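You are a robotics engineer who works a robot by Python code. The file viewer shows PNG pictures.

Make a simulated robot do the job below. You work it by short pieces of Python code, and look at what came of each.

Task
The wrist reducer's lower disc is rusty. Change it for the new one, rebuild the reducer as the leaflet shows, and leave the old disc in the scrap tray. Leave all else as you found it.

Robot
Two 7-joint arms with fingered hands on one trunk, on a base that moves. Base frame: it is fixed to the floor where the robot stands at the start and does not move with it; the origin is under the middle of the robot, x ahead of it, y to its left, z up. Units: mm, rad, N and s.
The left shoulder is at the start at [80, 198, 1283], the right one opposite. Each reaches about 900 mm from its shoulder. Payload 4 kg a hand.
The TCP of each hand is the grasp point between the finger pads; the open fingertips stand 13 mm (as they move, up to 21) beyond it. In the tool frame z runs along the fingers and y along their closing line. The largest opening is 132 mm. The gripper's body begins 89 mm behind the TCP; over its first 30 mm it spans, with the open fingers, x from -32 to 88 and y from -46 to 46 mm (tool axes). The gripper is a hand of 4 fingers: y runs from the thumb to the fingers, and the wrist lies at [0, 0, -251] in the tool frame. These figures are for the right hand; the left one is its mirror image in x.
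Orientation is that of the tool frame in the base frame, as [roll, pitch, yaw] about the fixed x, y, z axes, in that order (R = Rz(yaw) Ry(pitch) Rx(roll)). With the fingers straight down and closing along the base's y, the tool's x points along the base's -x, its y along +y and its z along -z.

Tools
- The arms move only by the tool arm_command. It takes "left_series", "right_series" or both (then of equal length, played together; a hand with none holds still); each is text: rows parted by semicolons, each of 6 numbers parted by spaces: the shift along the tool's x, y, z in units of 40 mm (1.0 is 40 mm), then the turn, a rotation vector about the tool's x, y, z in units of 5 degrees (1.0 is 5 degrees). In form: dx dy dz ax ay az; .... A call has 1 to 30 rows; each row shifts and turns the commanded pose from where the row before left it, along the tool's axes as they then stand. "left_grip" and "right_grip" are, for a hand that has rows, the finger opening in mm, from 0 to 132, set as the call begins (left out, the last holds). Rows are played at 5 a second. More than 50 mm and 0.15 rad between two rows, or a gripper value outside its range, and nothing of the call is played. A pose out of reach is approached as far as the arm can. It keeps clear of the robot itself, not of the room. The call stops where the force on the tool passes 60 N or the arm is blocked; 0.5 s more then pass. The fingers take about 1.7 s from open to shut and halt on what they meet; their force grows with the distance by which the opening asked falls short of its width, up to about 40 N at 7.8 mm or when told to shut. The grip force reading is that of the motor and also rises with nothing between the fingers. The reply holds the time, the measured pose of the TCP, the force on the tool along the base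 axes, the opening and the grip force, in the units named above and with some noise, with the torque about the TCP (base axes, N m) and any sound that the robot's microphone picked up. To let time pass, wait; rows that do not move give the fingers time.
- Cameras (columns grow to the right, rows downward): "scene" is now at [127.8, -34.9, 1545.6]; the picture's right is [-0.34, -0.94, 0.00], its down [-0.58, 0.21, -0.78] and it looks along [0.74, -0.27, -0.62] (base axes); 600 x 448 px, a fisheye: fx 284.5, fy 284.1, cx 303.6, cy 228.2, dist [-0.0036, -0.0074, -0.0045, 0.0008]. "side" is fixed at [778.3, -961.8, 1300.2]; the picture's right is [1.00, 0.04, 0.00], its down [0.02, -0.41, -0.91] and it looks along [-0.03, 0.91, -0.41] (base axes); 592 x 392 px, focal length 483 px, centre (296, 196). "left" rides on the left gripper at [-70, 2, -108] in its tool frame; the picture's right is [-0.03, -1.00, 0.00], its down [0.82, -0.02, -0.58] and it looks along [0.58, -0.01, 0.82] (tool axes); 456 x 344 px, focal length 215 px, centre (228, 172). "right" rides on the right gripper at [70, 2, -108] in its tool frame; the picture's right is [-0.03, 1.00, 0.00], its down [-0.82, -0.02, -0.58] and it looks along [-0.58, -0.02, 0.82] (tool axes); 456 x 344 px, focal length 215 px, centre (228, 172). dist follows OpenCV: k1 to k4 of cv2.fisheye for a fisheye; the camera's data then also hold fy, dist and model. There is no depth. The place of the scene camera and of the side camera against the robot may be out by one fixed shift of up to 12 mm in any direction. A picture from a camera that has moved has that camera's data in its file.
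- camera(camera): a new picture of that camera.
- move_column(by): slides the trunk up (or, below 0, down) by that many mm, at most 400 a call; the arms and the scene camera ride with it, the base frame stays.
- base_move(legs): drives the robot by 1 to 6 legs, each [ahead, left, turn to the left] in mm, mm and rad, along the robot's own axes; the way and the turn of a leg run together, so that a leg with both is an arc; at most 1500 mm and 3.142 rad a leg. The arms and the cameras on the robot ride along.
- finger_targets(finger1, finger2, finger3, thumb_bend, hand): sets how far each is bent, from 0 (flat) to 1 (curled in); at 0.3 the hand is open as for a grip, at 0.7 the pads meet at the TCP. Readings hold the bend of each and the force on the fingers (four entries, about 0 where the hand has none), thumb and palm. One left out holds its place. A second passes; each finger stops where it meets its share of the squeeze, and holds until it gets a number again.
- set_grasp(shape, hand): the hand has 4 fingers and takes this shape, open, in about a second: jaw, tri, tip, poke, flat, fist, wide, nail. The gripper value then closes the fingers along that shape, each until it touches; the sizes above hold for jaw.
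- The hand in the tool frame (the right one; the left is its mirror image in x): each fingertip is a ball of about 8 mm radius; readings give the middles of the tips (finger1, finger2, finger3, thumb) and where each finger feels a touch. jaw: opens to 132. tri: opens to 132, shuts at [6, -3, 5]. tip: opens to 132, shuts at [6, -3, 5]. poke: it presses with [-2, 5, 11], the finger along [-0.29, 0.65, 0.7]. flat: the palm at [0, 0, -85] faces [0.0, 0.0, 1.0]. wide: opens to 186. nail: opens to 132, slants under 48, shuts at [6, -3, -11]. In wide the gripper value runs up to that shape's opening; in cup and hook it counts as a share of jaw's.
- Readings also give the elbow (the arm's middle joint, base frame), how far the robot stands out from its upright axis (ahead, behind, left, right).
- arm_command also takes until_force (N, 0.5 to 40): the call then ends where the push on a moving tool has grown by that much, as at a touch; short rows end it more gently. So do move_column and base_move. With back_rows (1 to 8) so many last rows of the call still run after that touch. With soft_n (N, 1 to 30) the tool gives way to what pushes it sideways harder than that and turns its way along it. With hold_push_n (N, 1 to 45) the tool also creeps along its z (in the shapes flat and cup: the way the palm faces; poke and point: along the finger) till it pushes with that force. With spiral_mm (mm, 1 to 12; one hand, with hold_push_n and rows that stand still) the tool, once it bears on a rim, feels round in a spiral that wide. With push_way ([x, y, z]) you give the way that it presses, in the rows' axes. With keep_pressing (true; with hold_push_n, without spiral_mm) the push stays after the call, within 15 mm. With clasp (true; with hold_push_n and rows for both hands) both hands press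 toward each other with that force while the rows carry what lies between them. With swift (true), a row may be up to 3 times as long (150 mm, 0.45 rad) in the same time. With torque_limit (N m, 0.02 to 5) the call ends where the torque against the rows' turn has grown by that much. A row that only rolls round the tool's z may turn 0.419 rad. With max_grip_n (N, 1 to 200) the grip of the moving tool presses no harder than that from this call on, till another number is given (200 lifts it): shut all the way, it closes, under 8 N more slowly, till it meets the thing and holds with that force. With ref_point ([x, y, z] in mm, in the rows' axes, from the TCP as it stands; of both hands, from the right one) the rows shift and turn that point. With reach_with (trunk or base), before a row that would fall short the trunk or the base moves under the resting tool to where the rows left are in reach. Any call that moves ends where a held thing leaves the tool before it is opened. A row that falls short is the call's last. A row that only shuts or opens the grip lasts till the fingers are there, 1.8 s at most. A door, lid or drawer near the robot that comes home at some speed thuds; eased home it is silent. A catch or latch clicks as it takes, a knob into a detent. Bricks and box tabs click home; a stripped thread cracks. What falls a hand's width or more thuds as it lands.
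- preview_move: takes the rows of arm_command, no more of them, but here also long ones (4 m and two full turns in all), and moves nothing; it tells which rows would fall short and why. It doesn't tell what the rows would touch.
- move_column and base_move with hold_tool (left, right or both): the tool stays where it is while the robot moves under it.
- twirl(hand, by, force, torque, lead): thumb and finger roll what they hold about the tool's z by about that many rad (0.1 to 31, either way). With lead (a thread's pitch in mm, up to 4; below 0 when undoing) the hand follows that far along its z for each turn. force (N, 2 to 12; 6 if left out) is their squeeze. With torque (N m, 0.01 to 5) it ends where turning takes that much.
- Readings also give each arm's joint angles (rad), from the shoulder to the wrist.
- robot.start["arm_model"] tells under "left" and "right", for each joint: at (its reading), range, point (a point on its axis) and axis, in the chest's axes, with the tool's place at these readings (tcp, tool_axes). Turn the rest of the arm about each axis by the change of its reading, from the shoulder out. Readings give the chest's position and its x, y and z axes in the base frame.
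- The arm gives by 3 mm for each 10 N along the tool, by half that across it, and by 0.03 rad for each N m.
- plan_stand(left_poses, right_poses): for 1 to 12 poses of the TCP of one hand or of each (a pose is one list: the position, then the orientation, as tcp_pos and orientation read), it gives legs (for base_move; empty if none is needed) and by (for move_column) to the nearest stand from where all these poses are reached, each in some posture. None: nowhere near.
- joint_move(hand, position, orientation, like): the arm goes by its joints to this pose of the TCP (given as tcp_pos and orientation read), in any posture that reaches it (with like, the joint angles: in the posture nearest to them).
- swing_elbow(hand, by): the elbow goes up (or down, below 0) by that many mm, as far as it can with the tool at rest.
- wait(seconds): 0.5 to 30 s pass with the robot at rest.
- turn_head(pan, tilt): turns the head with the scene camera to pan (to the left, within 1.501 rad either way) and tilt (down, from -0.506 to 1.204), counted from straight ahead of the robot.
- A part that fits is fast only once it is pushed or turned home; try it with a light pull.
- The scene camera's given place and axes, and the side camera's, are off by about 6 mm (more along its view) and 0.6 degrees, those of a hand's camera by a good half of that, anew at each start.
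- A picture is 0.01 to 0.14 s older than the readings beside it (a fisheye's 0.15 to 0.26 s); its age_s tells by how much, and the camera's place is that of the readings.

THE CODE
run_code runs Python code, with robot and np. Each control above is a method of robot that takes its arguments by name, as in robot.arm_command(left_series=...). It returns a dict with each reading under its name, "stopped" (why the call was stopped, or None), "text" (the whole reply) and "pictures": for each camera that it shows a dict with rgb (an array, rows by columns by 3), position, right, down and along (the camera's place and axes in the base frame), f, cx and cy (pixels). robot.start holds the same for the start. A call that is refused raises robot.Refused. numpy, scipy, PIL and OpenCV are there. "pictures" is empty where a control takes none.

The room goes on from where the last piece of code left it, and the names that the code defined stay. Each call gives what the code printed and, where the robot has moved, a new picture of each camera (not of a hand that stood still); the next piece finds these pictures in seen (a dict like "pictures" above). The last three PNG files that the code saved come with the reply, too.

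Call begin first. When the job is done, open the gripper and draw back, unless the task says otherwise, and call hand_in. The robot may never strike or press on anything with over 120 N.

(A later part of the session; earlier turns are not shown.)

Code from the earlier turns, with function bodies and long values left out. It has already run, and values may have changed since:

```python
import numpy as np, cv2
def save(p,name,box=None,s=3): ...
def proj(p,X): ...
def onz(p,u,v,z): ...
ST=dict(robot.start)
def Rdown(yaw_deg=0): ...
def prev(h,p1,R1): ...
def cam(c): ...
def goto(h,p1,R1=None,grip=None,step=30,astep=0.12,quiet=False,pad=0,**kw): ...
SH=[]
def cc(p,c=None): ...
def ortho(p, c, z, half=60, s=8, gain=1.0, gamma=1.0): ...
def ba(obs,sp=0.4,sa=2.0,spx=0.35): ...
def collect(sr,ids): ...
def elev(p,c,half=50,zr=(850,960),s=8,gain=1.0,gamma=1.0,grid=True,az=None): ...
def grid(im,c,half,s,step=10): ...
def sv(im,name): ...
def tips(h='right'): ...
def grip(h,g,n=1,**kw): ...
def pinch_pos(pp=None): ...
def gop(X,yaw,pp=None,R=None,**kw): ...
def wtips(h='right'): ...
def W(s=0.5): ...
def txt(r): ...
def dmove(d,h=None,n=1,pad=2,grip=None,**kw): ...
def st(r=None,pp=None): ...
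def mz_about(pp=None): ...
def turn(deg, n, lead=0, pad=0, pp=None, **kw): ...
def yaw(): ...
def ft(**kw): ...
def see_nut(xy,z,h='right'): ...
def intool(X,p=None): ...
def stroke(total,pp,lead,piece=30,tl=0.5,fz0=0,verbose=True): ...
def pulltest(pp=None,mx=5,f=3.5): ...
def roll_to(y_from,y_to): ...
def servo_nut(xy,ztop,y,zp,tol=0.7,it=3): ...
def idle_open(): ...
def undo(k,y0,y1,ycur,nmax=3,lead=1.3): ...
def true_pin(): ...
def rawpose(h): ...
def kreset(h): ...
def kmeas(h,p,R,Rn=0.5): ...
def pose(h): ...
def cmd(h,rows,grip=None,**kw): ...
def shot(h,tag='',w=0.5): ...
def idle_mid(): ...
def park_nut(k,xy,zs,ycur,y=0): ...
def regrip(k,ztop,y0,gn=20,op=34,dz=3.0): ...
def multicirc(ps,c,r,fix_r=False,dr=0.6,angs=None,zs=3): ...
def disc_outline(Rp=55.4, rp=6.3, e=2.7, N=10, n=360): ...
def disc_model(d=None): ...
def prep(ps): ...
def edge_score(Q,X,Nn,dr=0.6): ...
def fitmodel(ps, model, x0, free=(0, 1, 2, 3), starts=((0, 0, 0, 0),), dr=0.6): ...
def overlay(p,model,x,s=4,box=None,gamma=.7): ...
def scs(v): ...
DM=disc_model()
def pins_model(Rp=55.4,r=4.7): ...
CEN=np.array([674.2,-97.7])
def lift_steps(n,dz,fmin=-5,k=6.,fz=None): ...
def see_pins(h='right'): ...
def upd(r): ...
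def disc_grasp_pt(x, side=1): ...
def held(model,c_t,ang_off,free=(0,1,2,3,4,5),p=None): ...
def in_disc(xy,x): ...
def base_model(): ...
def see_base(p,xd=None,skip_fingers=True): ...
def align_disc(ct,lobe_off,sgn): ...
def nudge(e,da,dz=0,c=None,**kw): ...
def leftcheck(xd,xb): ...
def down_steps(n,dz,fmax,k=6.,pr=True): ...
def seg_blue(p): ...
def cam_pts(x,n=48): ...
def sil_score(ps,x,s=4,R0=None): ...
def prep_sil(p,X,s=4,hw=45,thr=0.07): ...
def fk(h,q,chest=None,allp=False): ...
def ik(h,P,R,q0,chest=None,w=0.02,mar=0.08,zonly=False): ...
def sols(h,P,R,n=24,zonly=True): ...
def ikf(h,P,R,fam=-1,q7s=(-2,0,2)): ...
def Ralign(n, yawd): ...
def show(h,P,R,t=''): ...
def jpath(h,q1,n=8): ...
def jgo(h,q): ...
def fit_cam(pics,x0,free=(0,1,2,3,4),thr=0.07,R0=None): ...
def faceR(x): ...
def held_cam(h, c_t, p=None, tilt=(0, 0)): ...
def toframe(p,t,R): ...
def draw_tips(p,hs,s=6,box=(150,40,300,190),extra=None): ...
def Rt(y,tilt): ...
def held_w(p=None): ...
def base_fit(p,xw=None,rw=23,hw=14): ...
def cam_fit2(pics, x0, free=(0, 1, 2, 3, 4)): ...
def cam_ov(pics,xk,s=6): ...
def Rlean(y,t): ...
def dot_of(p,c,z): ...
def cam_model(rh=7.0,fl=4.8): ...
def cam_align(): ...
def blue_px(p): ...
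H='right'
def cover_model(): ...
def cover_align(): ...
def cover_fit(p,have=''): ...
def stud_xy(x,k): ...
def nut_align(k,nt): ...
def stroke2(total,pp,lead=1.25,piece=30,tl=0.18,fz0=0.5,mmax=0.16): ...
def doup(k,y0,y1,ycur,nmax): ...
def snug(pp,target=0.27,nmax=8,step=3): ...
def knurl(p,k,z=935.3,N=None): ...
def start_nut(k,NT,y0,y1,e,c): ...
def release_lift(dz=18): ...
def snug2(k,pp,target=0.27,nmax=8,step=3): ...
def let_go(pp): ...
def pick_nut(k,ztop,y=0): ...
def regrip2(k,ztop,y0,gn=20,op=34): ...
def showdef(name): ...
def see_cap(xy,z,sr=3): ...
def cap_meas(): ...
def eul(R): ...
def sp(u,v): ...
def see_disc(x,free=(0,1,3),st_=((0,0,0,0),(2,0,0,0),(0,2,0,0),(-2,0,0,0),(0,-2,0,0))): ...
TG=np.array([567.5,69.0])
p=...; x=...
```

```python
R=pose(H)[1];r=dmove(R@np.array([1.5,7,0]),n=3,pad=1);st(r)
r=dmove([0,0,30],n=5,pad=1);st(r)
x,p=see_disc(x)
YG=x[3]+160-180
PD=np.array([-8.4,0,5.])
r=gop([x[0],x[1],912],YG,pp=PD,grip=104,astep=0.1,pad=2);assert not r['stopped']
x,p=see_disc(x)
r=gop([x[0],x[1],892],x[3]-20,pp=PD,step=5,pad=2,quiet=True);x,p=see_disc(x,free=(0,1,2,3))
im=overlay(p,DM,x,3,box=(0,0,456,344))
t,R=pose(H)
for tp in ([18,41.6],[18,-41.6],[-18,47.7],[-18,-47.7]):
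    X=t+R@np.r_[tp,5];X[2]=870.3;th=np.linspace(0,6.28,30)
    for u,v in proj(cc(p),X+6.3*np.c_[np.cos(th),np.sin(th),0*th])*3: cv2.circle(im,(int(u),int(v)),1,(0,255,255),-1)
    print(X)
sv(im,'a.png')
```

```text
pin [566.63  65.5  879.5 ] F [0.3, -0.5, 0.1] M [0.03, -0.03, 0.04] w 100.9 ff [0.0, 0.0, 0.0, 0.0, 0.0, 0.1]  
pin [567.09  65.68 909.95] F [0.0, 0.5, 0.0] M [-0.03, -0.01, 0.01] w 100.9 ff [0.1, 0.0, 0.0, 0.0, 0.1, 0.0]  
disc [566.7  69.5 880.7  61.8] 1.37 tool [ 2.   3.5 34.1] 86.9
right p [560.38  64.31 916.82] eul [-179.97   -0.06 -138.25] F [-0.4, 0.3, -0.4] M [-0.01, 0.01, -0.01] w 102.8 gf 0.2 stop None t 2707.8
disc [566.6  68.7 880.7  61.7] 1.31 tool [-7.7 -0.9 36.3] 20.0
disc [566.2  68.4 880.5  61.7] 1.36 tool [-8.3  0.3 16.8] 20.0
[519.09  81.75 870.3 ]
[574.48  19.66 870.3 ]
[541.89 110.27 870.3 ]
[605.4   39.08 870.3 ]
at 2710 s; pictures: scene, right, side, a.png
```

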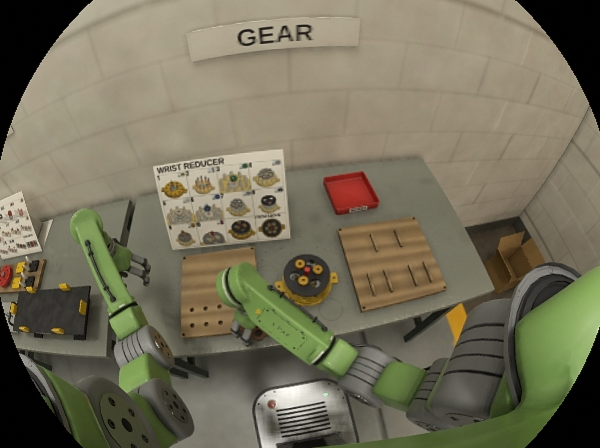

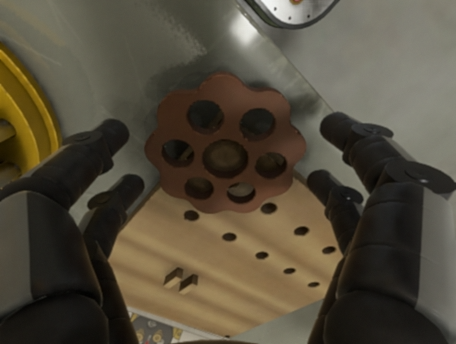

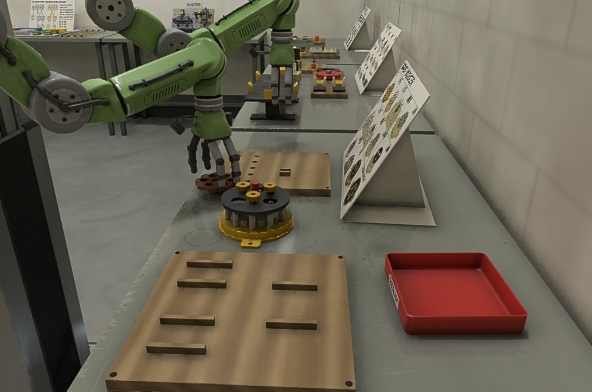

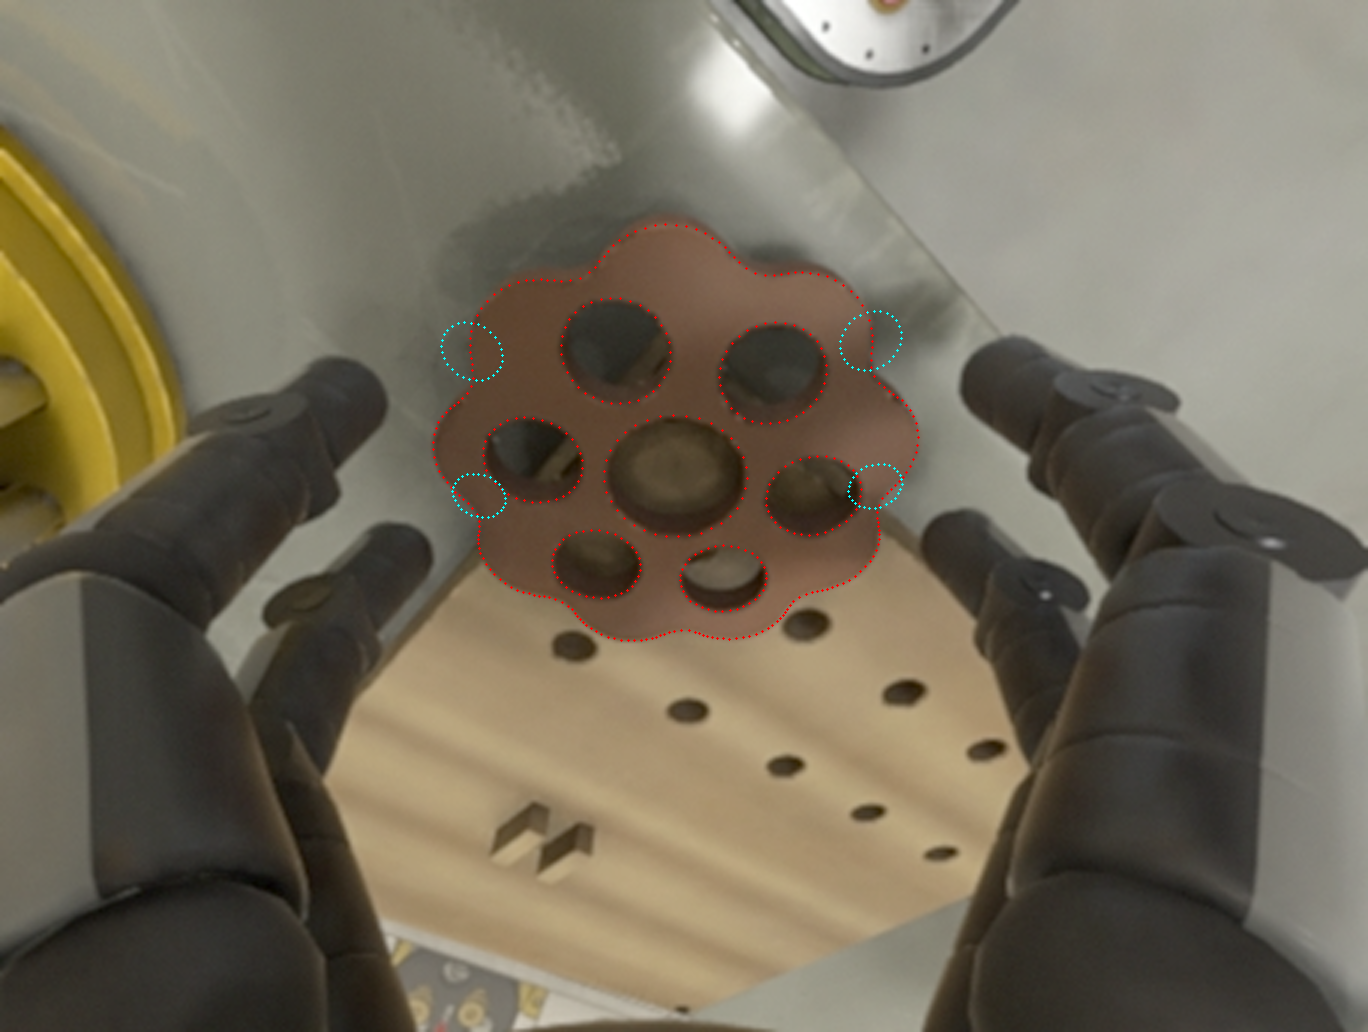

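```python
r=gop([x[0],x[1],875.3],x[3]-20,pp=PD,step=1.5,until_force=2,quiet=True);st(r)
assert not r['stopped']
for i in range(3):
    x,p=see_disc(x,free=(0,1,2,3));ct=intool(x[:3],p);e=ct-np.array([-8.4,0,-0.2])
    if np.abs(e).max()<0.7: break
    r=dmove(pose(H)[1]@np.clip(e,-2,2),pad=1,until_force=2)
r=grip(H,96,n=3)
for i in range(3):
    r=grip(H,60,n=5,max_grip_n=6);st(r);print(tips().tolist(),r.get('right_touch'))
x,p=see_disc(x,free=(0,1,2,3,4,5));print(x[4:])
sv(overlay(p,DM,x,4,box=(60,30,380,260)),'a.png')
```

```text
pin [560.57  62.89 875.08] F [0.3, -0.7, -0.2] M [-0.01, 0.01, -0.01] w 102.8 ff [0.0, 0.1, 0.0, 0.0, 0.0, 0.0]  
disc [566.2  68.8 880.9  61.7] 1.37 tool [-8.1  0.8 -0.8] 20.0
disc [566.2  68.9 880.9  61.7] 1.36 tool [-8.3  0.5 -0.4] 20.0
pin [560.34  63.05 875.55] F [-0.54, 0.49, 0.22] M [0.01, -0.03, 0.0] w 80.7 ff [3.2, 4.5, 6.4, 0.0, 0.4, 0.0]  
[[18.4, 43.8, 4.8], [-18.1, 49.0, 6.3], [-18.1, -51.8, 5.1], [17.9, -46.5, 6.0]] [[16.1, 37.3, 4.4], [-17.5, 43.7, 5.4], [-18.6, -48.4, 5.1], [17.2, -42.0, 6.2]]
pin [560.34  63.05 875.55] F [-0.89, 0.61, -0.24] M [-0.03, -0.05, 0.01] w 80.7 ff [3.3, 4.5, 6.3, 0.0, 0.4, 0.1]  
[[18.4, 43.8, 4.8], [-18.1, 49.0, 6.3], [-18.1, -51.8, 5.1], [17.9, -46.5, 6.0]] [[16.0, 36.7, 5.0], [-17.7, 44.3, 5.0], [-17.5, -48.6, 5.4], [16.8, -41.9, 6.4]]
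pin [560.34  63.05 875.55] F [-0.95, 0.43, -0.14] M [-0.01, -0.01, 0.02] w 80.7 ff [3.3, 4.6, 6.3, 0.0, 0.5, 0.1]  
[[18.4, 43.8, 4.8], [-18.1, 49.0, 6.3], [-18.1, -51.8, 5.1], [17.9, -46.5, 6.0]] [[16.5, 36.9, 4.3], [-18.4, 44.5, 4.3], [-18.3, -47.9, 5.2], [17.7, -42.2, 6.0]]
disc [568.2  67.3 880.6  62. ] 1.37 tool [-8.7 -2.1 -0.1] 20.3
[ 0.24 -0.1 ]
at 2720 s; pictures: scene, right, side, a.png
```

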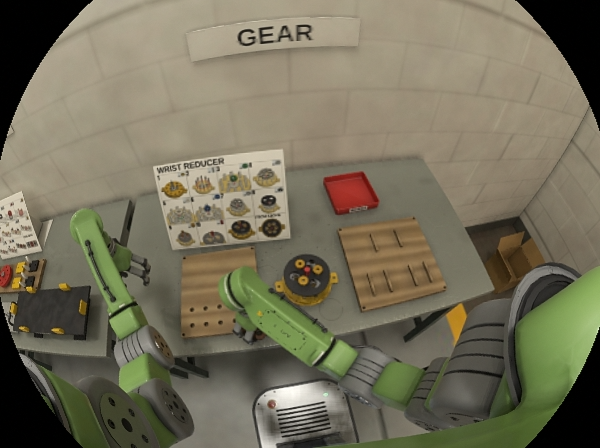

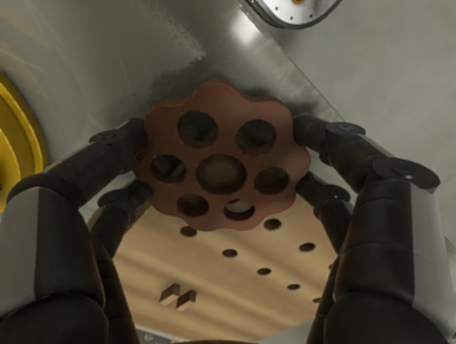

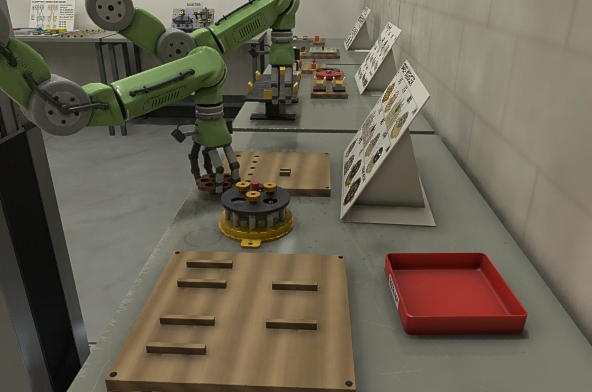

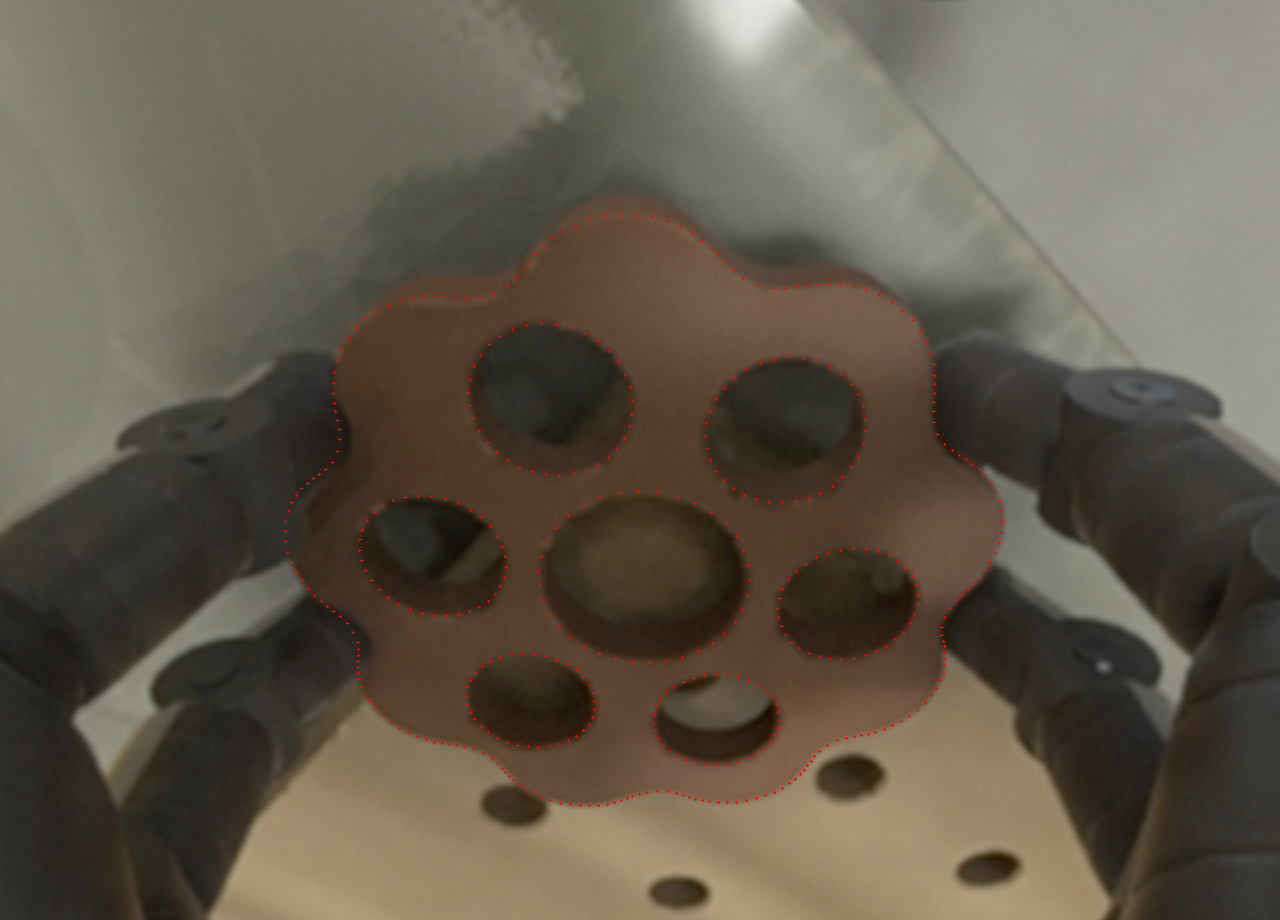

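```python
for i in range(2):
    r=grip(H,60,n=5,max_grip_n=15);st(r);print(tips().tolist(),r.get('right_touch'))
x,p=see_disc(x,free=(0,1,2,3,4,5));print(x[4:]);ct=intool(x[:3],p)
r=dmove([0,0,5],n=5,pad=3);st(r);print(r.get('right_touch'))
for i in range(3):
    h_=held(DM,ct,20);ct=h_[0];print(h_[:4]);r=W(1.5);st(r)
print(tips().tolist(),r.get('right_touch'))
sv(overlay(h_[5],DM,h_[4],4,box=(60,30,380,260)),'a.png')
```

```text
pin [560.34  63.05 875.55] F [-0.95, 0.54, -0.5] M [-0.02, -0.05, 0.0] w 75.5 ff [10.4, 12.6, 15.0, 0.0, 7.5, 0.0]  
[[17.6, 40.3, 4.7], [-17.7, 48.3, 4.6], [-18.4, -51.0, 4.4], [17.8, -43.7, 6.1]] [[16.6, 36.0, 4.6], [-17.7, 42.9, 5.7], [-17.4, -49.9, 4.9], [18.0, -41.2, 6.0]]
pin [560.34  63.05 875.55] F [-0.37, 0.69, -0.11] M [-0.02, -0.04, -0.02] w 75.5 ff [10.3, 12.6, 14.9, 0.0, 7.6, 0.1]  
[[17.6, 40.3, 4.7], [-17.7, 48.3, 4.6], [-18.4, -51.0, 4.4], [17.8, -43.7, 6.1]] [[17.1, 35.9, 4.4], [-17.7, 44.0, 4.9], [-17.5, -48.7, 4.6], [18.5, -42.5, 5.4]]
disc [569.2  67.  880.4  62.1] 1.32 tool [-9.2 -2.9  0.1] 20.5
[ 0.33 -0.14]
pin [560.46  63.74 878.96] F [-0.13, 0.47, -3.89] M [0.04, 0.02, 0.01] w 75.5 ff [10.4, 12.5, 15.4, 0.1, 7.7, 0.0]  
[[17.1, 35.8, 4.7], [-17.4, 43.3, 5.9], [-17.8, -49.2, 4.8], [17.7, -41.1, 5.5]]
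(array([-9.32, -2.98,  0.52]), np.float64(20.46058034616979), array([0.06, 0.34]), np.float64(1.31))
pin [560.57  63.58 878.94] F [-0.08, 0.0, -3.75] M [-0.02, 0.01, 0.0] w 75.5 ff [10.3, 12.5, 15.4, 0.0, 7.8, 0.0]  
(array([-9.27, -2.97,  0.49]), np.float64(20.39542426408144), array([0.06, 0.29]), np.float64(1.31))
pin [560.57  63.58 878.94] F [-0.15, 0.08, -3.62] M [0.02, 0.05, 0.02] w 75.5 ff [10.3, 12.5, 15.4, 0.0, 7.7, 0.1]  
(array([-9.31, -2.97,  0.51]), np.float64(20.444935554799002), array([-0.  ,  0.31]), np.float64(1.3))
pin [560.57  63.58 878.94] F [-0.13, -0.06, -3.95] M [0.01, 0.03, -0.01] w 75.5 ff [10.3, 12.4, 15.3, 0.0, 7.9, 0.0]  
[[17.6, 40.3, 4.7], [-17.7, 48.3, 4.6], [-18.4, -51.0, 4.4], [17.8, -43.7, 6.1]] [[16.4, 35.9, 5.1], [-18.5, 43.3, 5.1], [-18.2, -48.2, 6.1], [18.4, -42.6, 5.9]]
at 2731 s; pictures: scene, right, side, a.png
```

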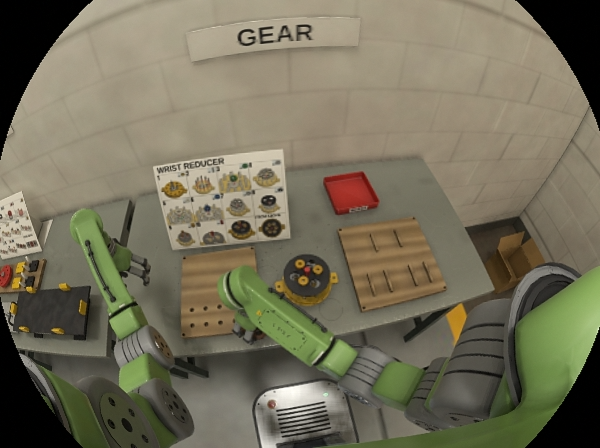

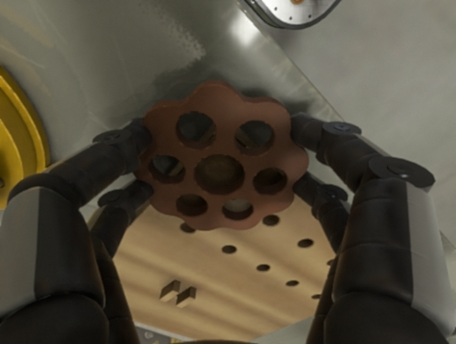

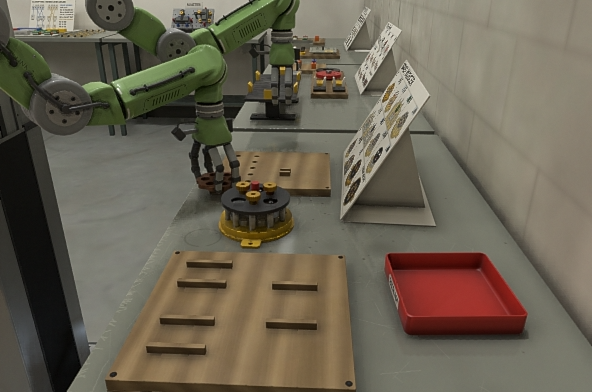

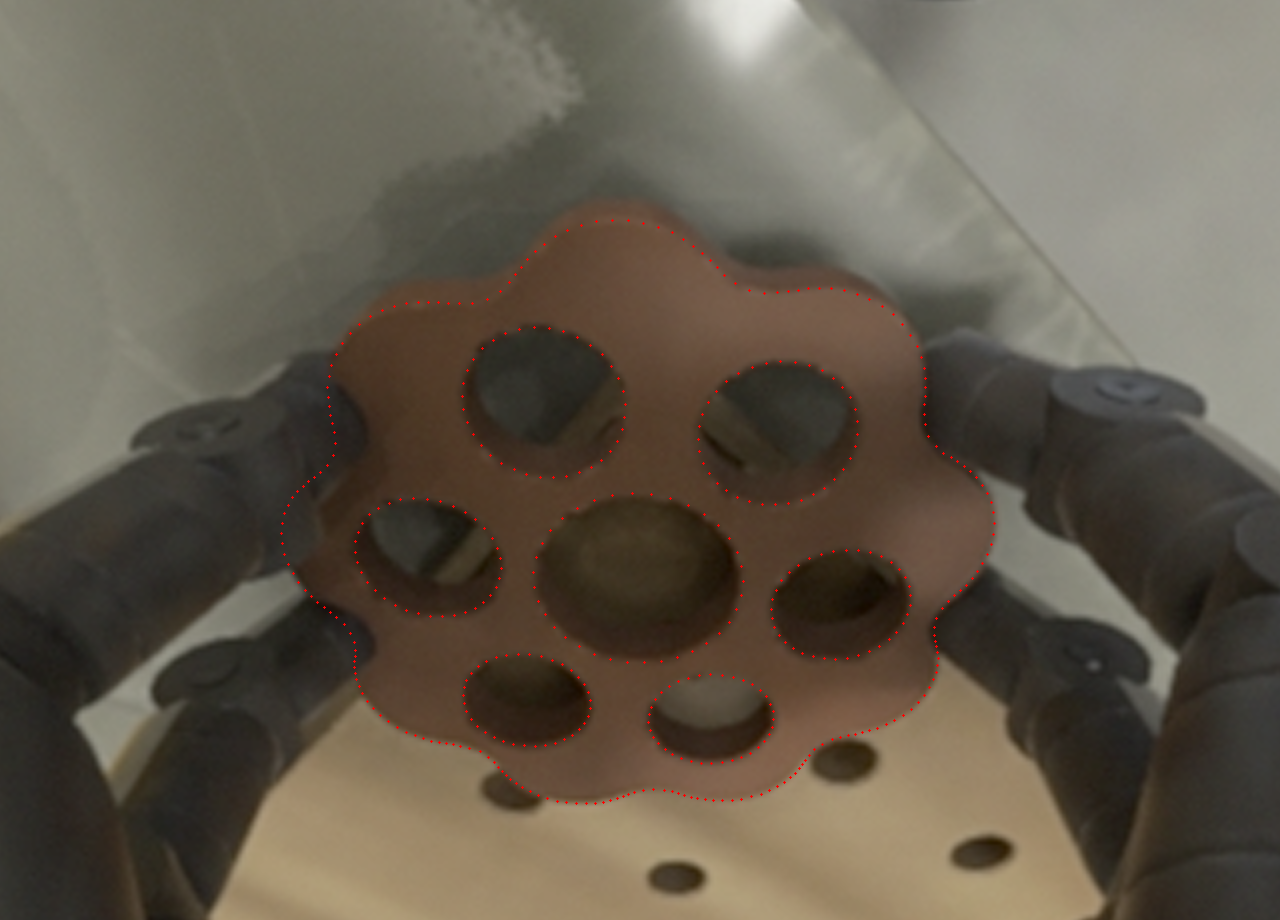

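```python
CT=ct.copy();PD=np.array([CT[0],CT[1],5.])
r=dmove([0,0,20],n=5,pad=0);assert not r['stopped']
r=gop([590,60,985],41.7,pp=PD,step=10,quiet=True);assert not r['stopped']
h_=held(DM,CT,20);print(h_[:4])
r=gop([650,-260,985],10,pp=PD,step=14,astep=0.04,quiet=True);assert not r['stopped']
r=gop([650,-265,945],0,pp=PD,step=8,astep=0.04,quiet=True,pad=1);assert not r['stopped']
h_=held(DM,CT,20);print(h_[:4]);st()
prev('left',[560,480,1020],Rdown(180))
```

```text
(array([-9.04, -3.07,  0.45]), np.float64(20.484469504510514), array([0.03, 0.6 ]), np.float64(1.49))
(array([-9.3 , -3.26,  1.02]), np.float64(20.27266435014988), array([0.39, 0.73]), np.float64(1.33))
pin [ 641.45 -261.96  945.95] F [0.1, -0.4, -3.5] M [0.01, 0.02, 0.02] w 75.5 ff [11.5, 12.4, 15.6, 0.1, 8.1, 0.0]  
every row is in reach
left fingertips at the last pose, as now bent (base frame): [[541.0, 442.0, 1016.0], [577.0, 441.0, 1016.0], [577.0, 517.0, 1016.0], [541.0, 517.0, 1016.0]]
at 2743 s; pictures: scene, right, side
```

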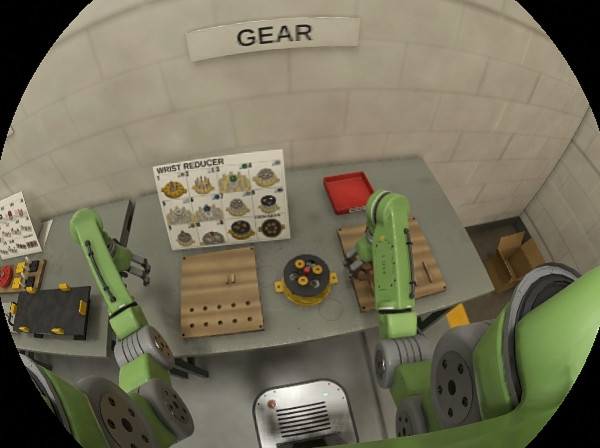

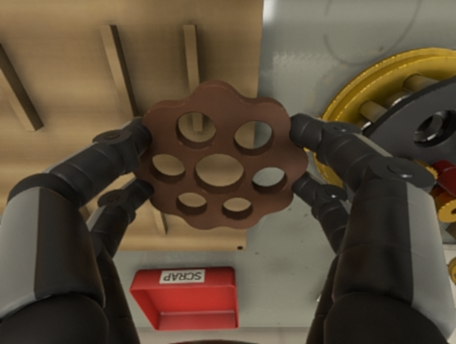

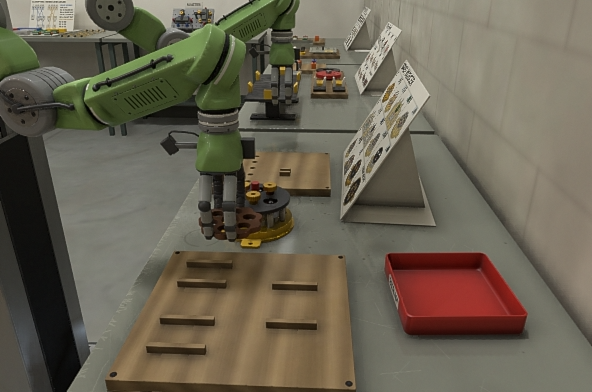

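```python
r=goto('left',[560,480,1020],Rdown(180));assert not r['stopped']
print(ST['left_elbow'],ST['right_elbow'],ST['stands out'])
r=upd(robot.base_move(legs=[[150,-70,0]],until_force=12));print(r['text'].split('time:')[0],r['stopped'],ST['robot x, y, heading'])
kreset('left');kreset('right');st()
h_=held(DM,CT,20);print(h_[:4],pose('left')[0])
prev(H,[975,-337,915],Rdown(0));prev(H,[975,-337,866],Rdown(0))
```

```text
left p [ 559.65  478.43 1020.17] eul [-179.91   -0.23   -0.06] F [-0.5, 0.3, -0.4] M [0.01, 0.01, -0.01] w 59.5 gf 0.1 stop None t 2744.2
[355.9, 273.2, 1160.4] [347.1, -209.6, 1125.4] [500.0, 275.0, 548.0, 334.0]
 None [348.8, -68.4, -0.0]
pin [ 791.2 -329.9  944.7] F [-0.2, 0.2, -3.3] M [-0.01, 0.05, 0.04] w 75.5 ff [11.8, 12.4, 15.8, 0.0, 8.1, 0.0]  
(array([-9.51, -3.23,  1.32]), np.float64(20.19390425102273), array([0.44, 1.02]), np.float64(1.24)) [ 708.4  407.  1020.3]
every row is in reach
right fingertips at the last pose, as now bent (base frame): [[957.0, -296.0, 911.0], [993.0, -289.0, 911.0], [993.0, -389.0, 911.0], [957.0, -381.0, 910.0]]
every row is in reach
right fingertips at the last pose, as now bent (base frame): [[957.0, -296.0, 862.0], [993.0, -289.0, 862.0], [993.0, -389.0, 862.0], [957.0, -381.0, 861.0]]
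at 2749 s; pictures: scene, right, left, side
```

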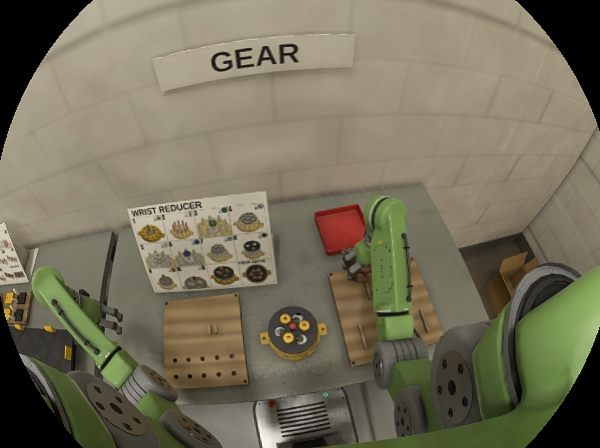

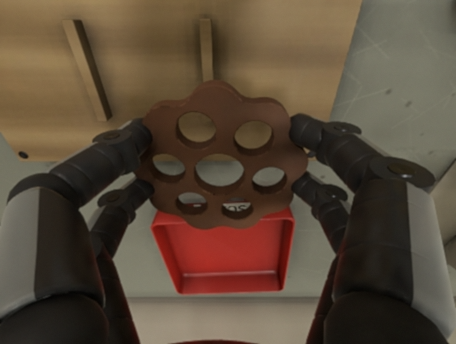

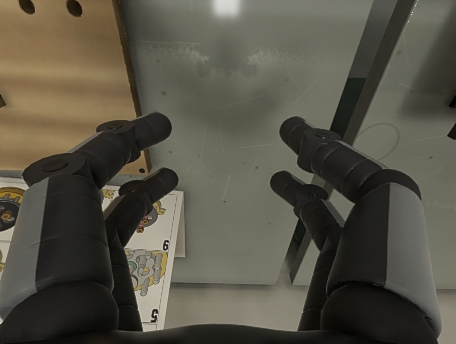

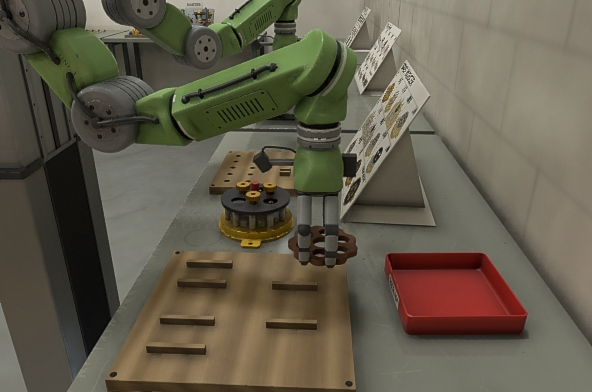

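```python
p0=SH[-1];q=cc(p0)
for z in (878,): print([onz(q,u,v,z)[:2].round(0).tolist() for u,v in ((178,293),(284,290),(151,225),(295,220))])
r=gop([900,-337,935],1.5,pp=PD,step=12,quiet=True);assert not r['stopped']
p1=shot(H,w=0)
r=gop([985,-337,915],1.5,pp=PD,step=10,quiet=True,pad=1);st(r);assert not r['stopped']
h_=held(DM,[-9.4,-3.2,1.2],20);print(h_[:5])
sv(grid(ortho(h_[5],[990,-337],878,half=120,s=4,gamma=.7),0,120,4),'a.png')
sv(grid(ortho(p1,[990,-337],878,half=120,s=4,gamma=.7),0,120,4),'b.png')
```

```text
[[1093.0, -418.0], [1087.0, -243.0], [925.0, -424.0], [920.0, -251.0]]
pin [ 974.99 -335.06  914.95] F [0.4, 0.4, -4.0] M [0.02, 0.05, 0.01] w 75.5 ff [11.8, 12.6, 16.0, 0.0, 8.0, 0.1]  
(array([-9.07, -3.29,  1.11]), np.float64(20.285917195702865), array([0.78, 0.63]), np.float64(1.2), array([ 983.83, -338.42,  918.65,   21.82,    0.78,    0.63]))
at 2755 s; pictures: scene, right, side, a.png, b.png
```

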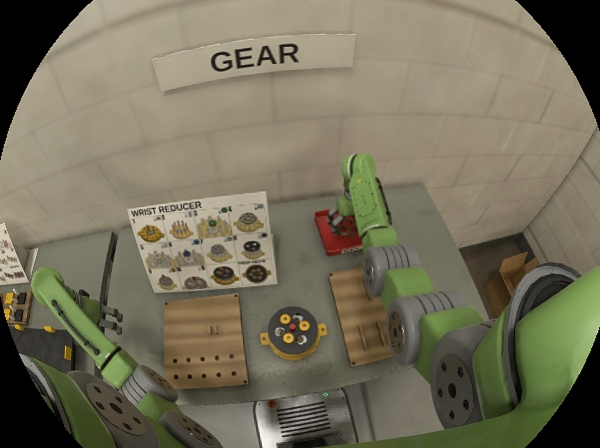

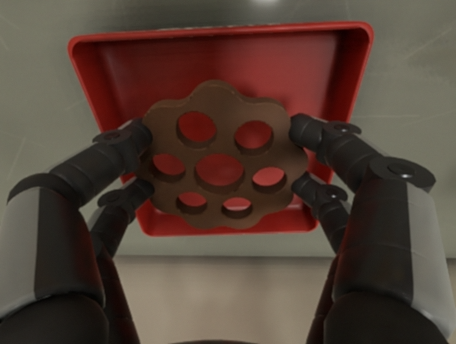

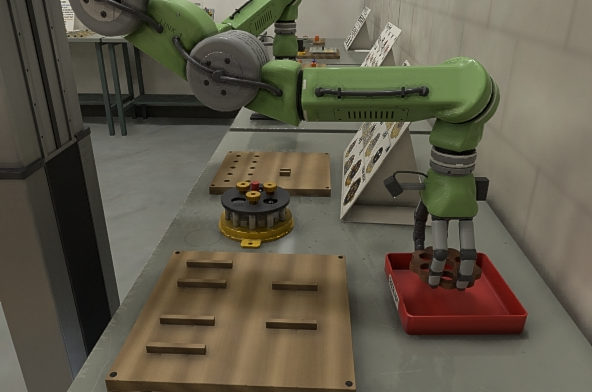

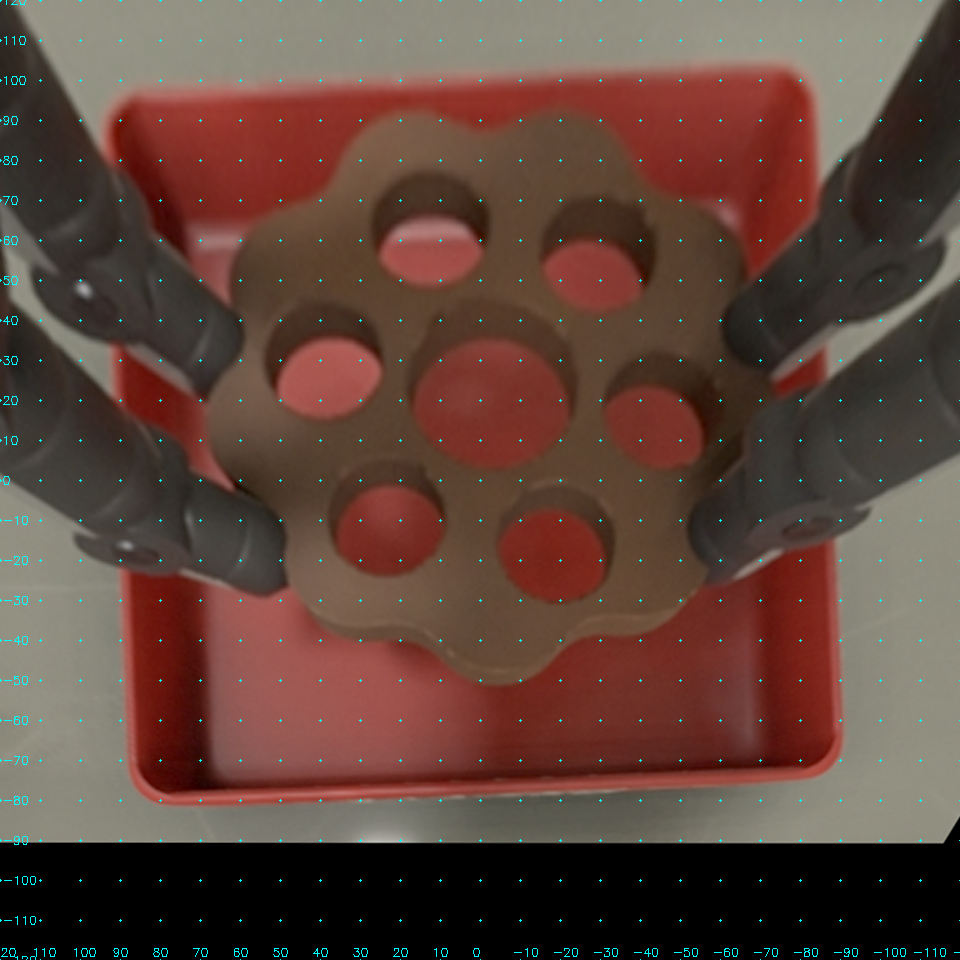

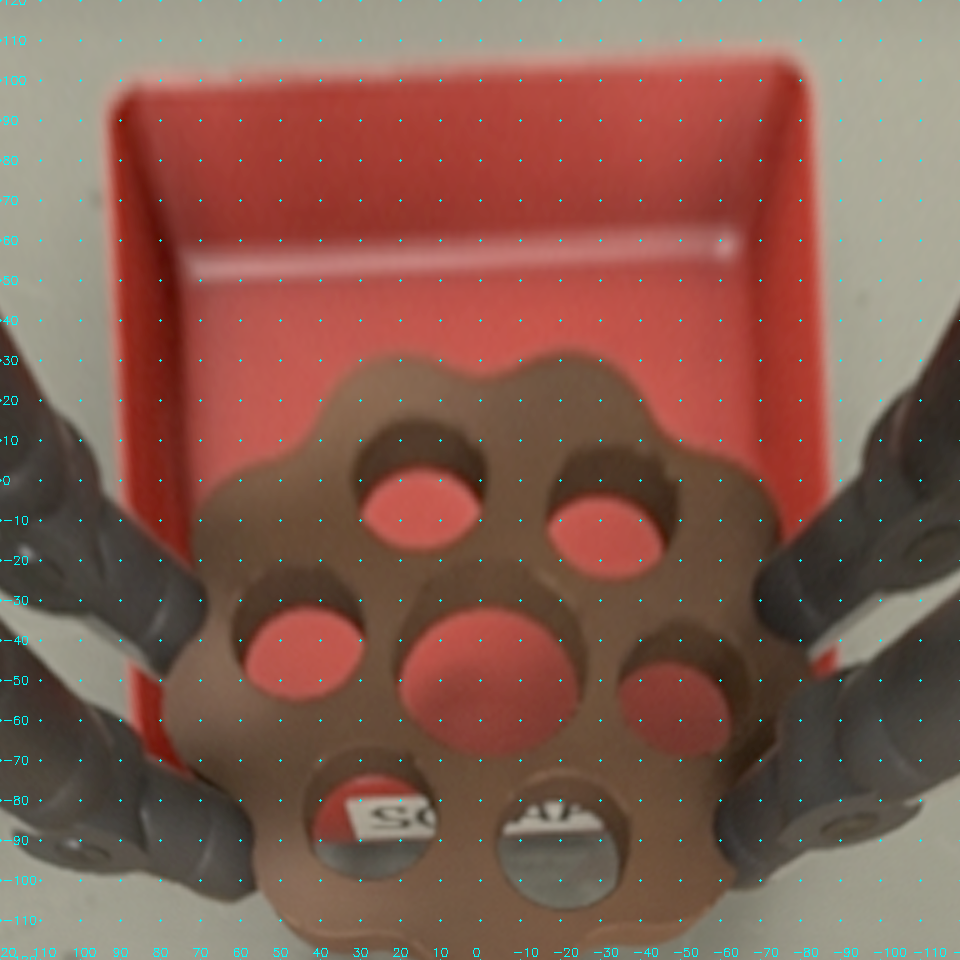

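```python
prev(H,[980,-336,865],Rdown(1.5))
r=gop([980,-336,880],1.5,step=5,quiet=True,until_force=3);st(r);assert not r['stopped']
r=gop([980,-336,856],1.5,step=1.0,quiet=True,until_force=3);st(r);print(r.get('right_touch'))
r=W();st(r);print(r.get('right_touch'))
h_=held(DM,[-9.4,-3.2,1.2],20);print(h_[:5])
```

```text
every row is in reach
right fingertips at the last pose, as now bent (base frame): [[962.0, -295.0, 862.0], [998.0, -287.0, 862.0], [1000.0, -387.0, 862.0], [964.0, -380.0, 861.0]]
pin [ 980.67 -335.51  880.07] F [1.0, 0.3, -4.7] M [0.0, 0.04, -0.02] w 75.5 ff [11.8, 12.5, 16.1, 0.0, 8.0, 0.0]  
right p [ 981.7 -335.9  869. ] eul [ 179.85    0.29 -178.48] F [0.2, -0.1, -1.8] M [0.0, -0.03, -0.02] w 75.4 gf 15.5 stop stopped in row 22 (right hand): the force on the tool changed by as much as was asked; the commanded pose now lies on the row's line, as far along as the tool got t 2761.6
pin [ 981.72 -335.89  864.  ] F [0.2, -0.1, -1.8] M [0.0, -0.03, -0.02] w 75.4 ff [11.9, 14.0, 16.8, 0.0, 8.2, 0.1] stopped in row 22 (right hand): the force on the tool changed by as much as was asked; the commanded pose now lies on the row's line, as far along as the tool got 
[[17.2, 35.9, 4.2], [-17.9, 43.0, 6.3], [-17.5, -48.8, 4.6], [18.1, -42.9, 6.2]]
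pin [ 981.72 -335.89  864.  ] F [0.18, -0.42, -2.17] M [0.02, 0.03, 0.01] w 75.4 ff [12.0, 14.0, 16.9, 0.1, 8.2, 0.0]  
[[17.9, 36.0, 5.2], [-18.5, 43.2, 5.9], [-18.1, -49.1, 4.8], [18.0, -41.4, 4.7]]
(array([-9.16, -3.31,  1.19]), np.float64(20.160202673457263), array([0.46, 0.86]), np.float64(1.45), array([ 991.31, -339.06,  867.22,   21.7 ,    0.46,    0.86]))
at 2763 s; pictures: scene, right, side
```

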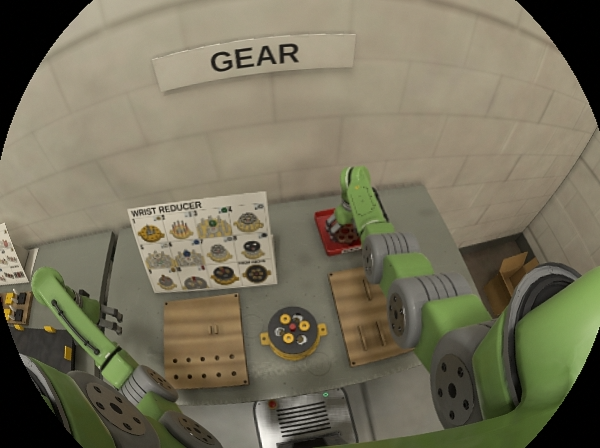

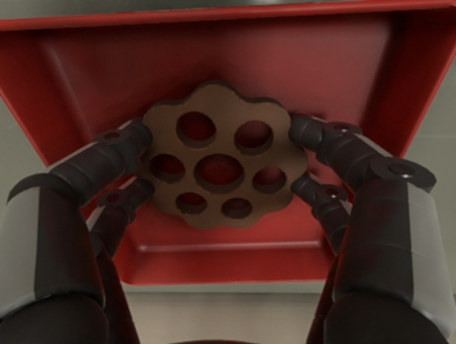

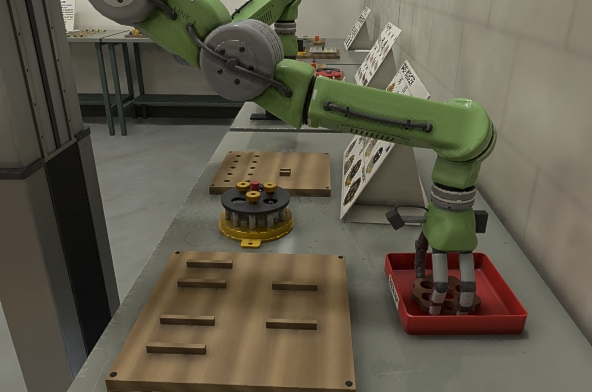

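```python
r=grip(H,60,n=5,max_grip_n=3);st(r)
r=grip(H,100,n=7,max_grip_n=10);st(r);print(tips().tolist(),r.get('right_touch'))
x,p=see_disc(np.array([991.3,-339,865,21.7,0,0]),free=(0,1,2,3,4,5));print(x[4:])
if max(ST[H+'_finger forces'])<1.2:
    r=dmove([0,0,5],n=4,pad=2);st(r);print(r.get('right_touch'))
    x,p=see_disc(x,free=(0,1,2,3,4,5));print(x[4:])
sv(overlay(p,DM,x,3,box=(0,0,456,344)),'a.png')
```

```text
pin [ 984.03 -336.29  868.2 ] F [-0.16, -0.32, -1.47] M [-0.02, -0.06, -0.04] w 75.8 ff [1.5, 2.8, 6.3, 0.1, 1.2, 0.1] stopped in row 5 (right hand): the held thing left the tool; the commanded pose is now the measured one 
pin [ 984.03 -336.29  868.2 ] F [-0.24, 0.03, 0.98] M [0.01, 0.0, -0.01] w 99.7 ff [0.0, 0.0, 0.0, 0.0, 0.0, 0.0]  
[[18.0, 57.5, 5.2], [-17.5, 58.3, 4.6], [-17.8, -58.4, 4.3], [17.8, -57.5, 5.5]] None
disc [ 991.  -336.8  865.4   21.7] 1.59 tool [-8.1 -1.9  8. ] 20.2
[0.18 0.03]
pin [ 979.94 -336.2   869.5 ] F [0.03, -0.14, -0.12] M [-0.01, 0.01, 0.01] w 99.7 ff [0.1, 0.1, 0.0, 0.0, 0.0, 0.0]  
None
disc [ 990.4 -337.5  864.7   21.7] 1.56 tool [-9.7 -2.1 10.4] 20.2
[ 0.15 -0.05]
at 2770 s; pictures: scene, right, side, a.png
```

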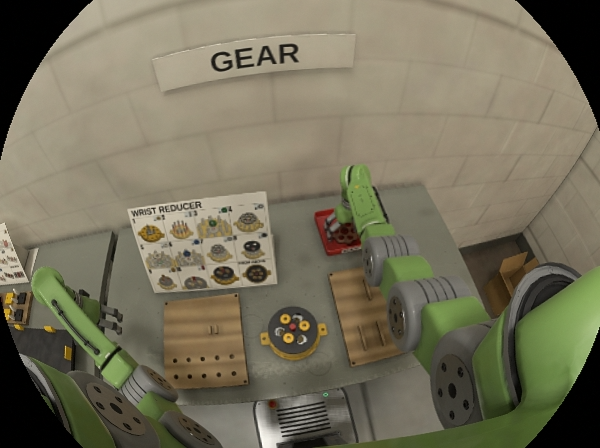

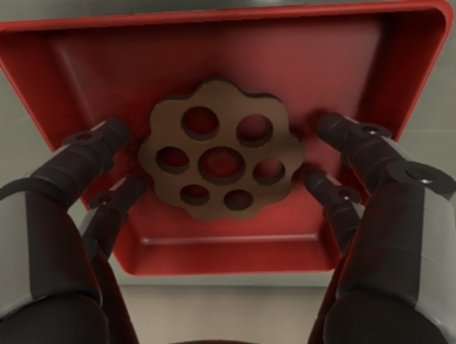

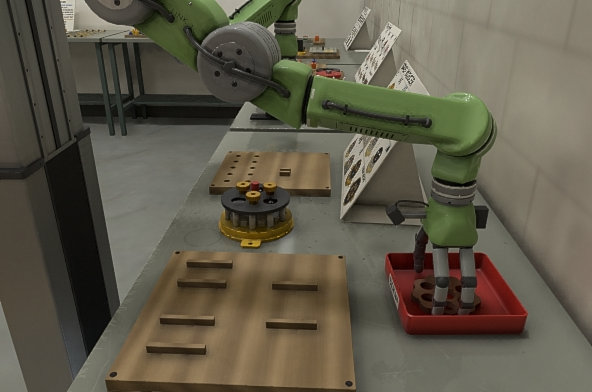

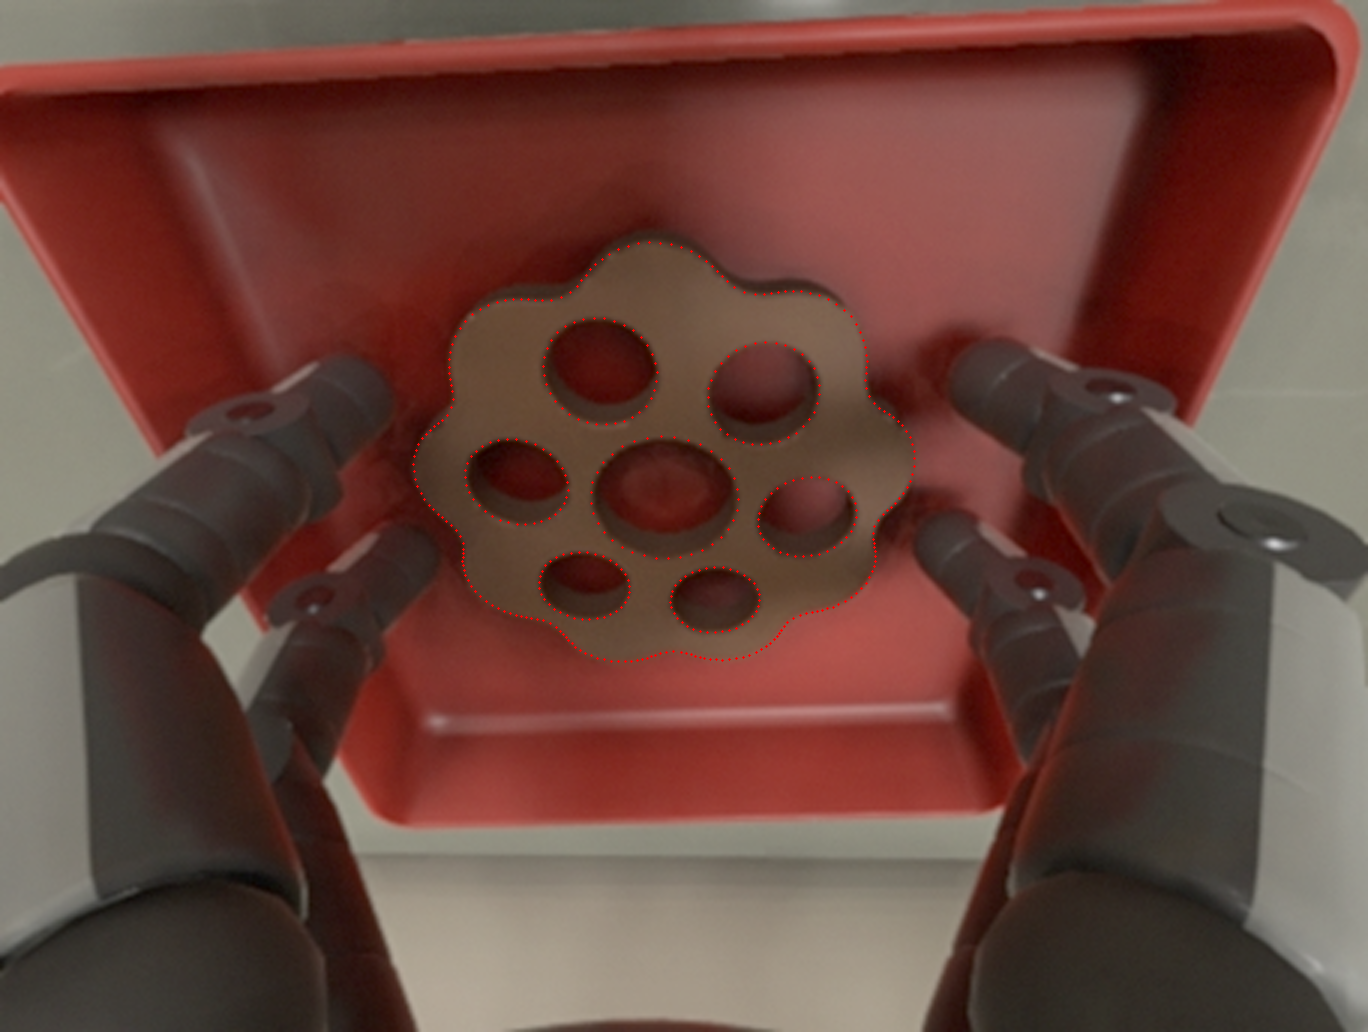

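```python
r=dmove([-2,0,30],n=5,pad=0,until_force=4);assert not r['stopped']
r=gop([940,-336,960],0,step=15,quiet=True);assert not r['stopped']
r=gop([840,-300,1020],0,step=20,quiet=True);assert not r['stopped']
r=upd(robot.base_move(legs=[[-150,70,0]]));print(r['stopped'],ST['robot x, y, heading'])
kreset('left');kreset('right')
r=gop([730,-97,1010],0,grip=132,max_grip_n=200,step=20,quiet=True,pad=2);assert not r['stopped']
p=shot(H);save(p,'a.png',(128,0,328,170),5)
r=gop([674,-150,1010],90,step=20,quiet=True,pad=1);assert not r['stopped']
p2=shot(H)
pd=cam('side')
st0=robot.start['pictures']['side']['rgb']
sv(np.vstack([cv2.resize(im[130:392,100:560],None,fx=2,fy=2,interpolation=cv2.INTER_CUBIC) for im in (st0,pd['rgb'])]),'b.png')
sv(grid(ortho(p,CEN,915.4,half=100,s=5,gamma=.7),0,100,5),'c.png')
```

```text
None [193.9, 1.3, 0.004]
at 2784 s; pictures: scene, right, left, side, a.png, b.png, c.png
```

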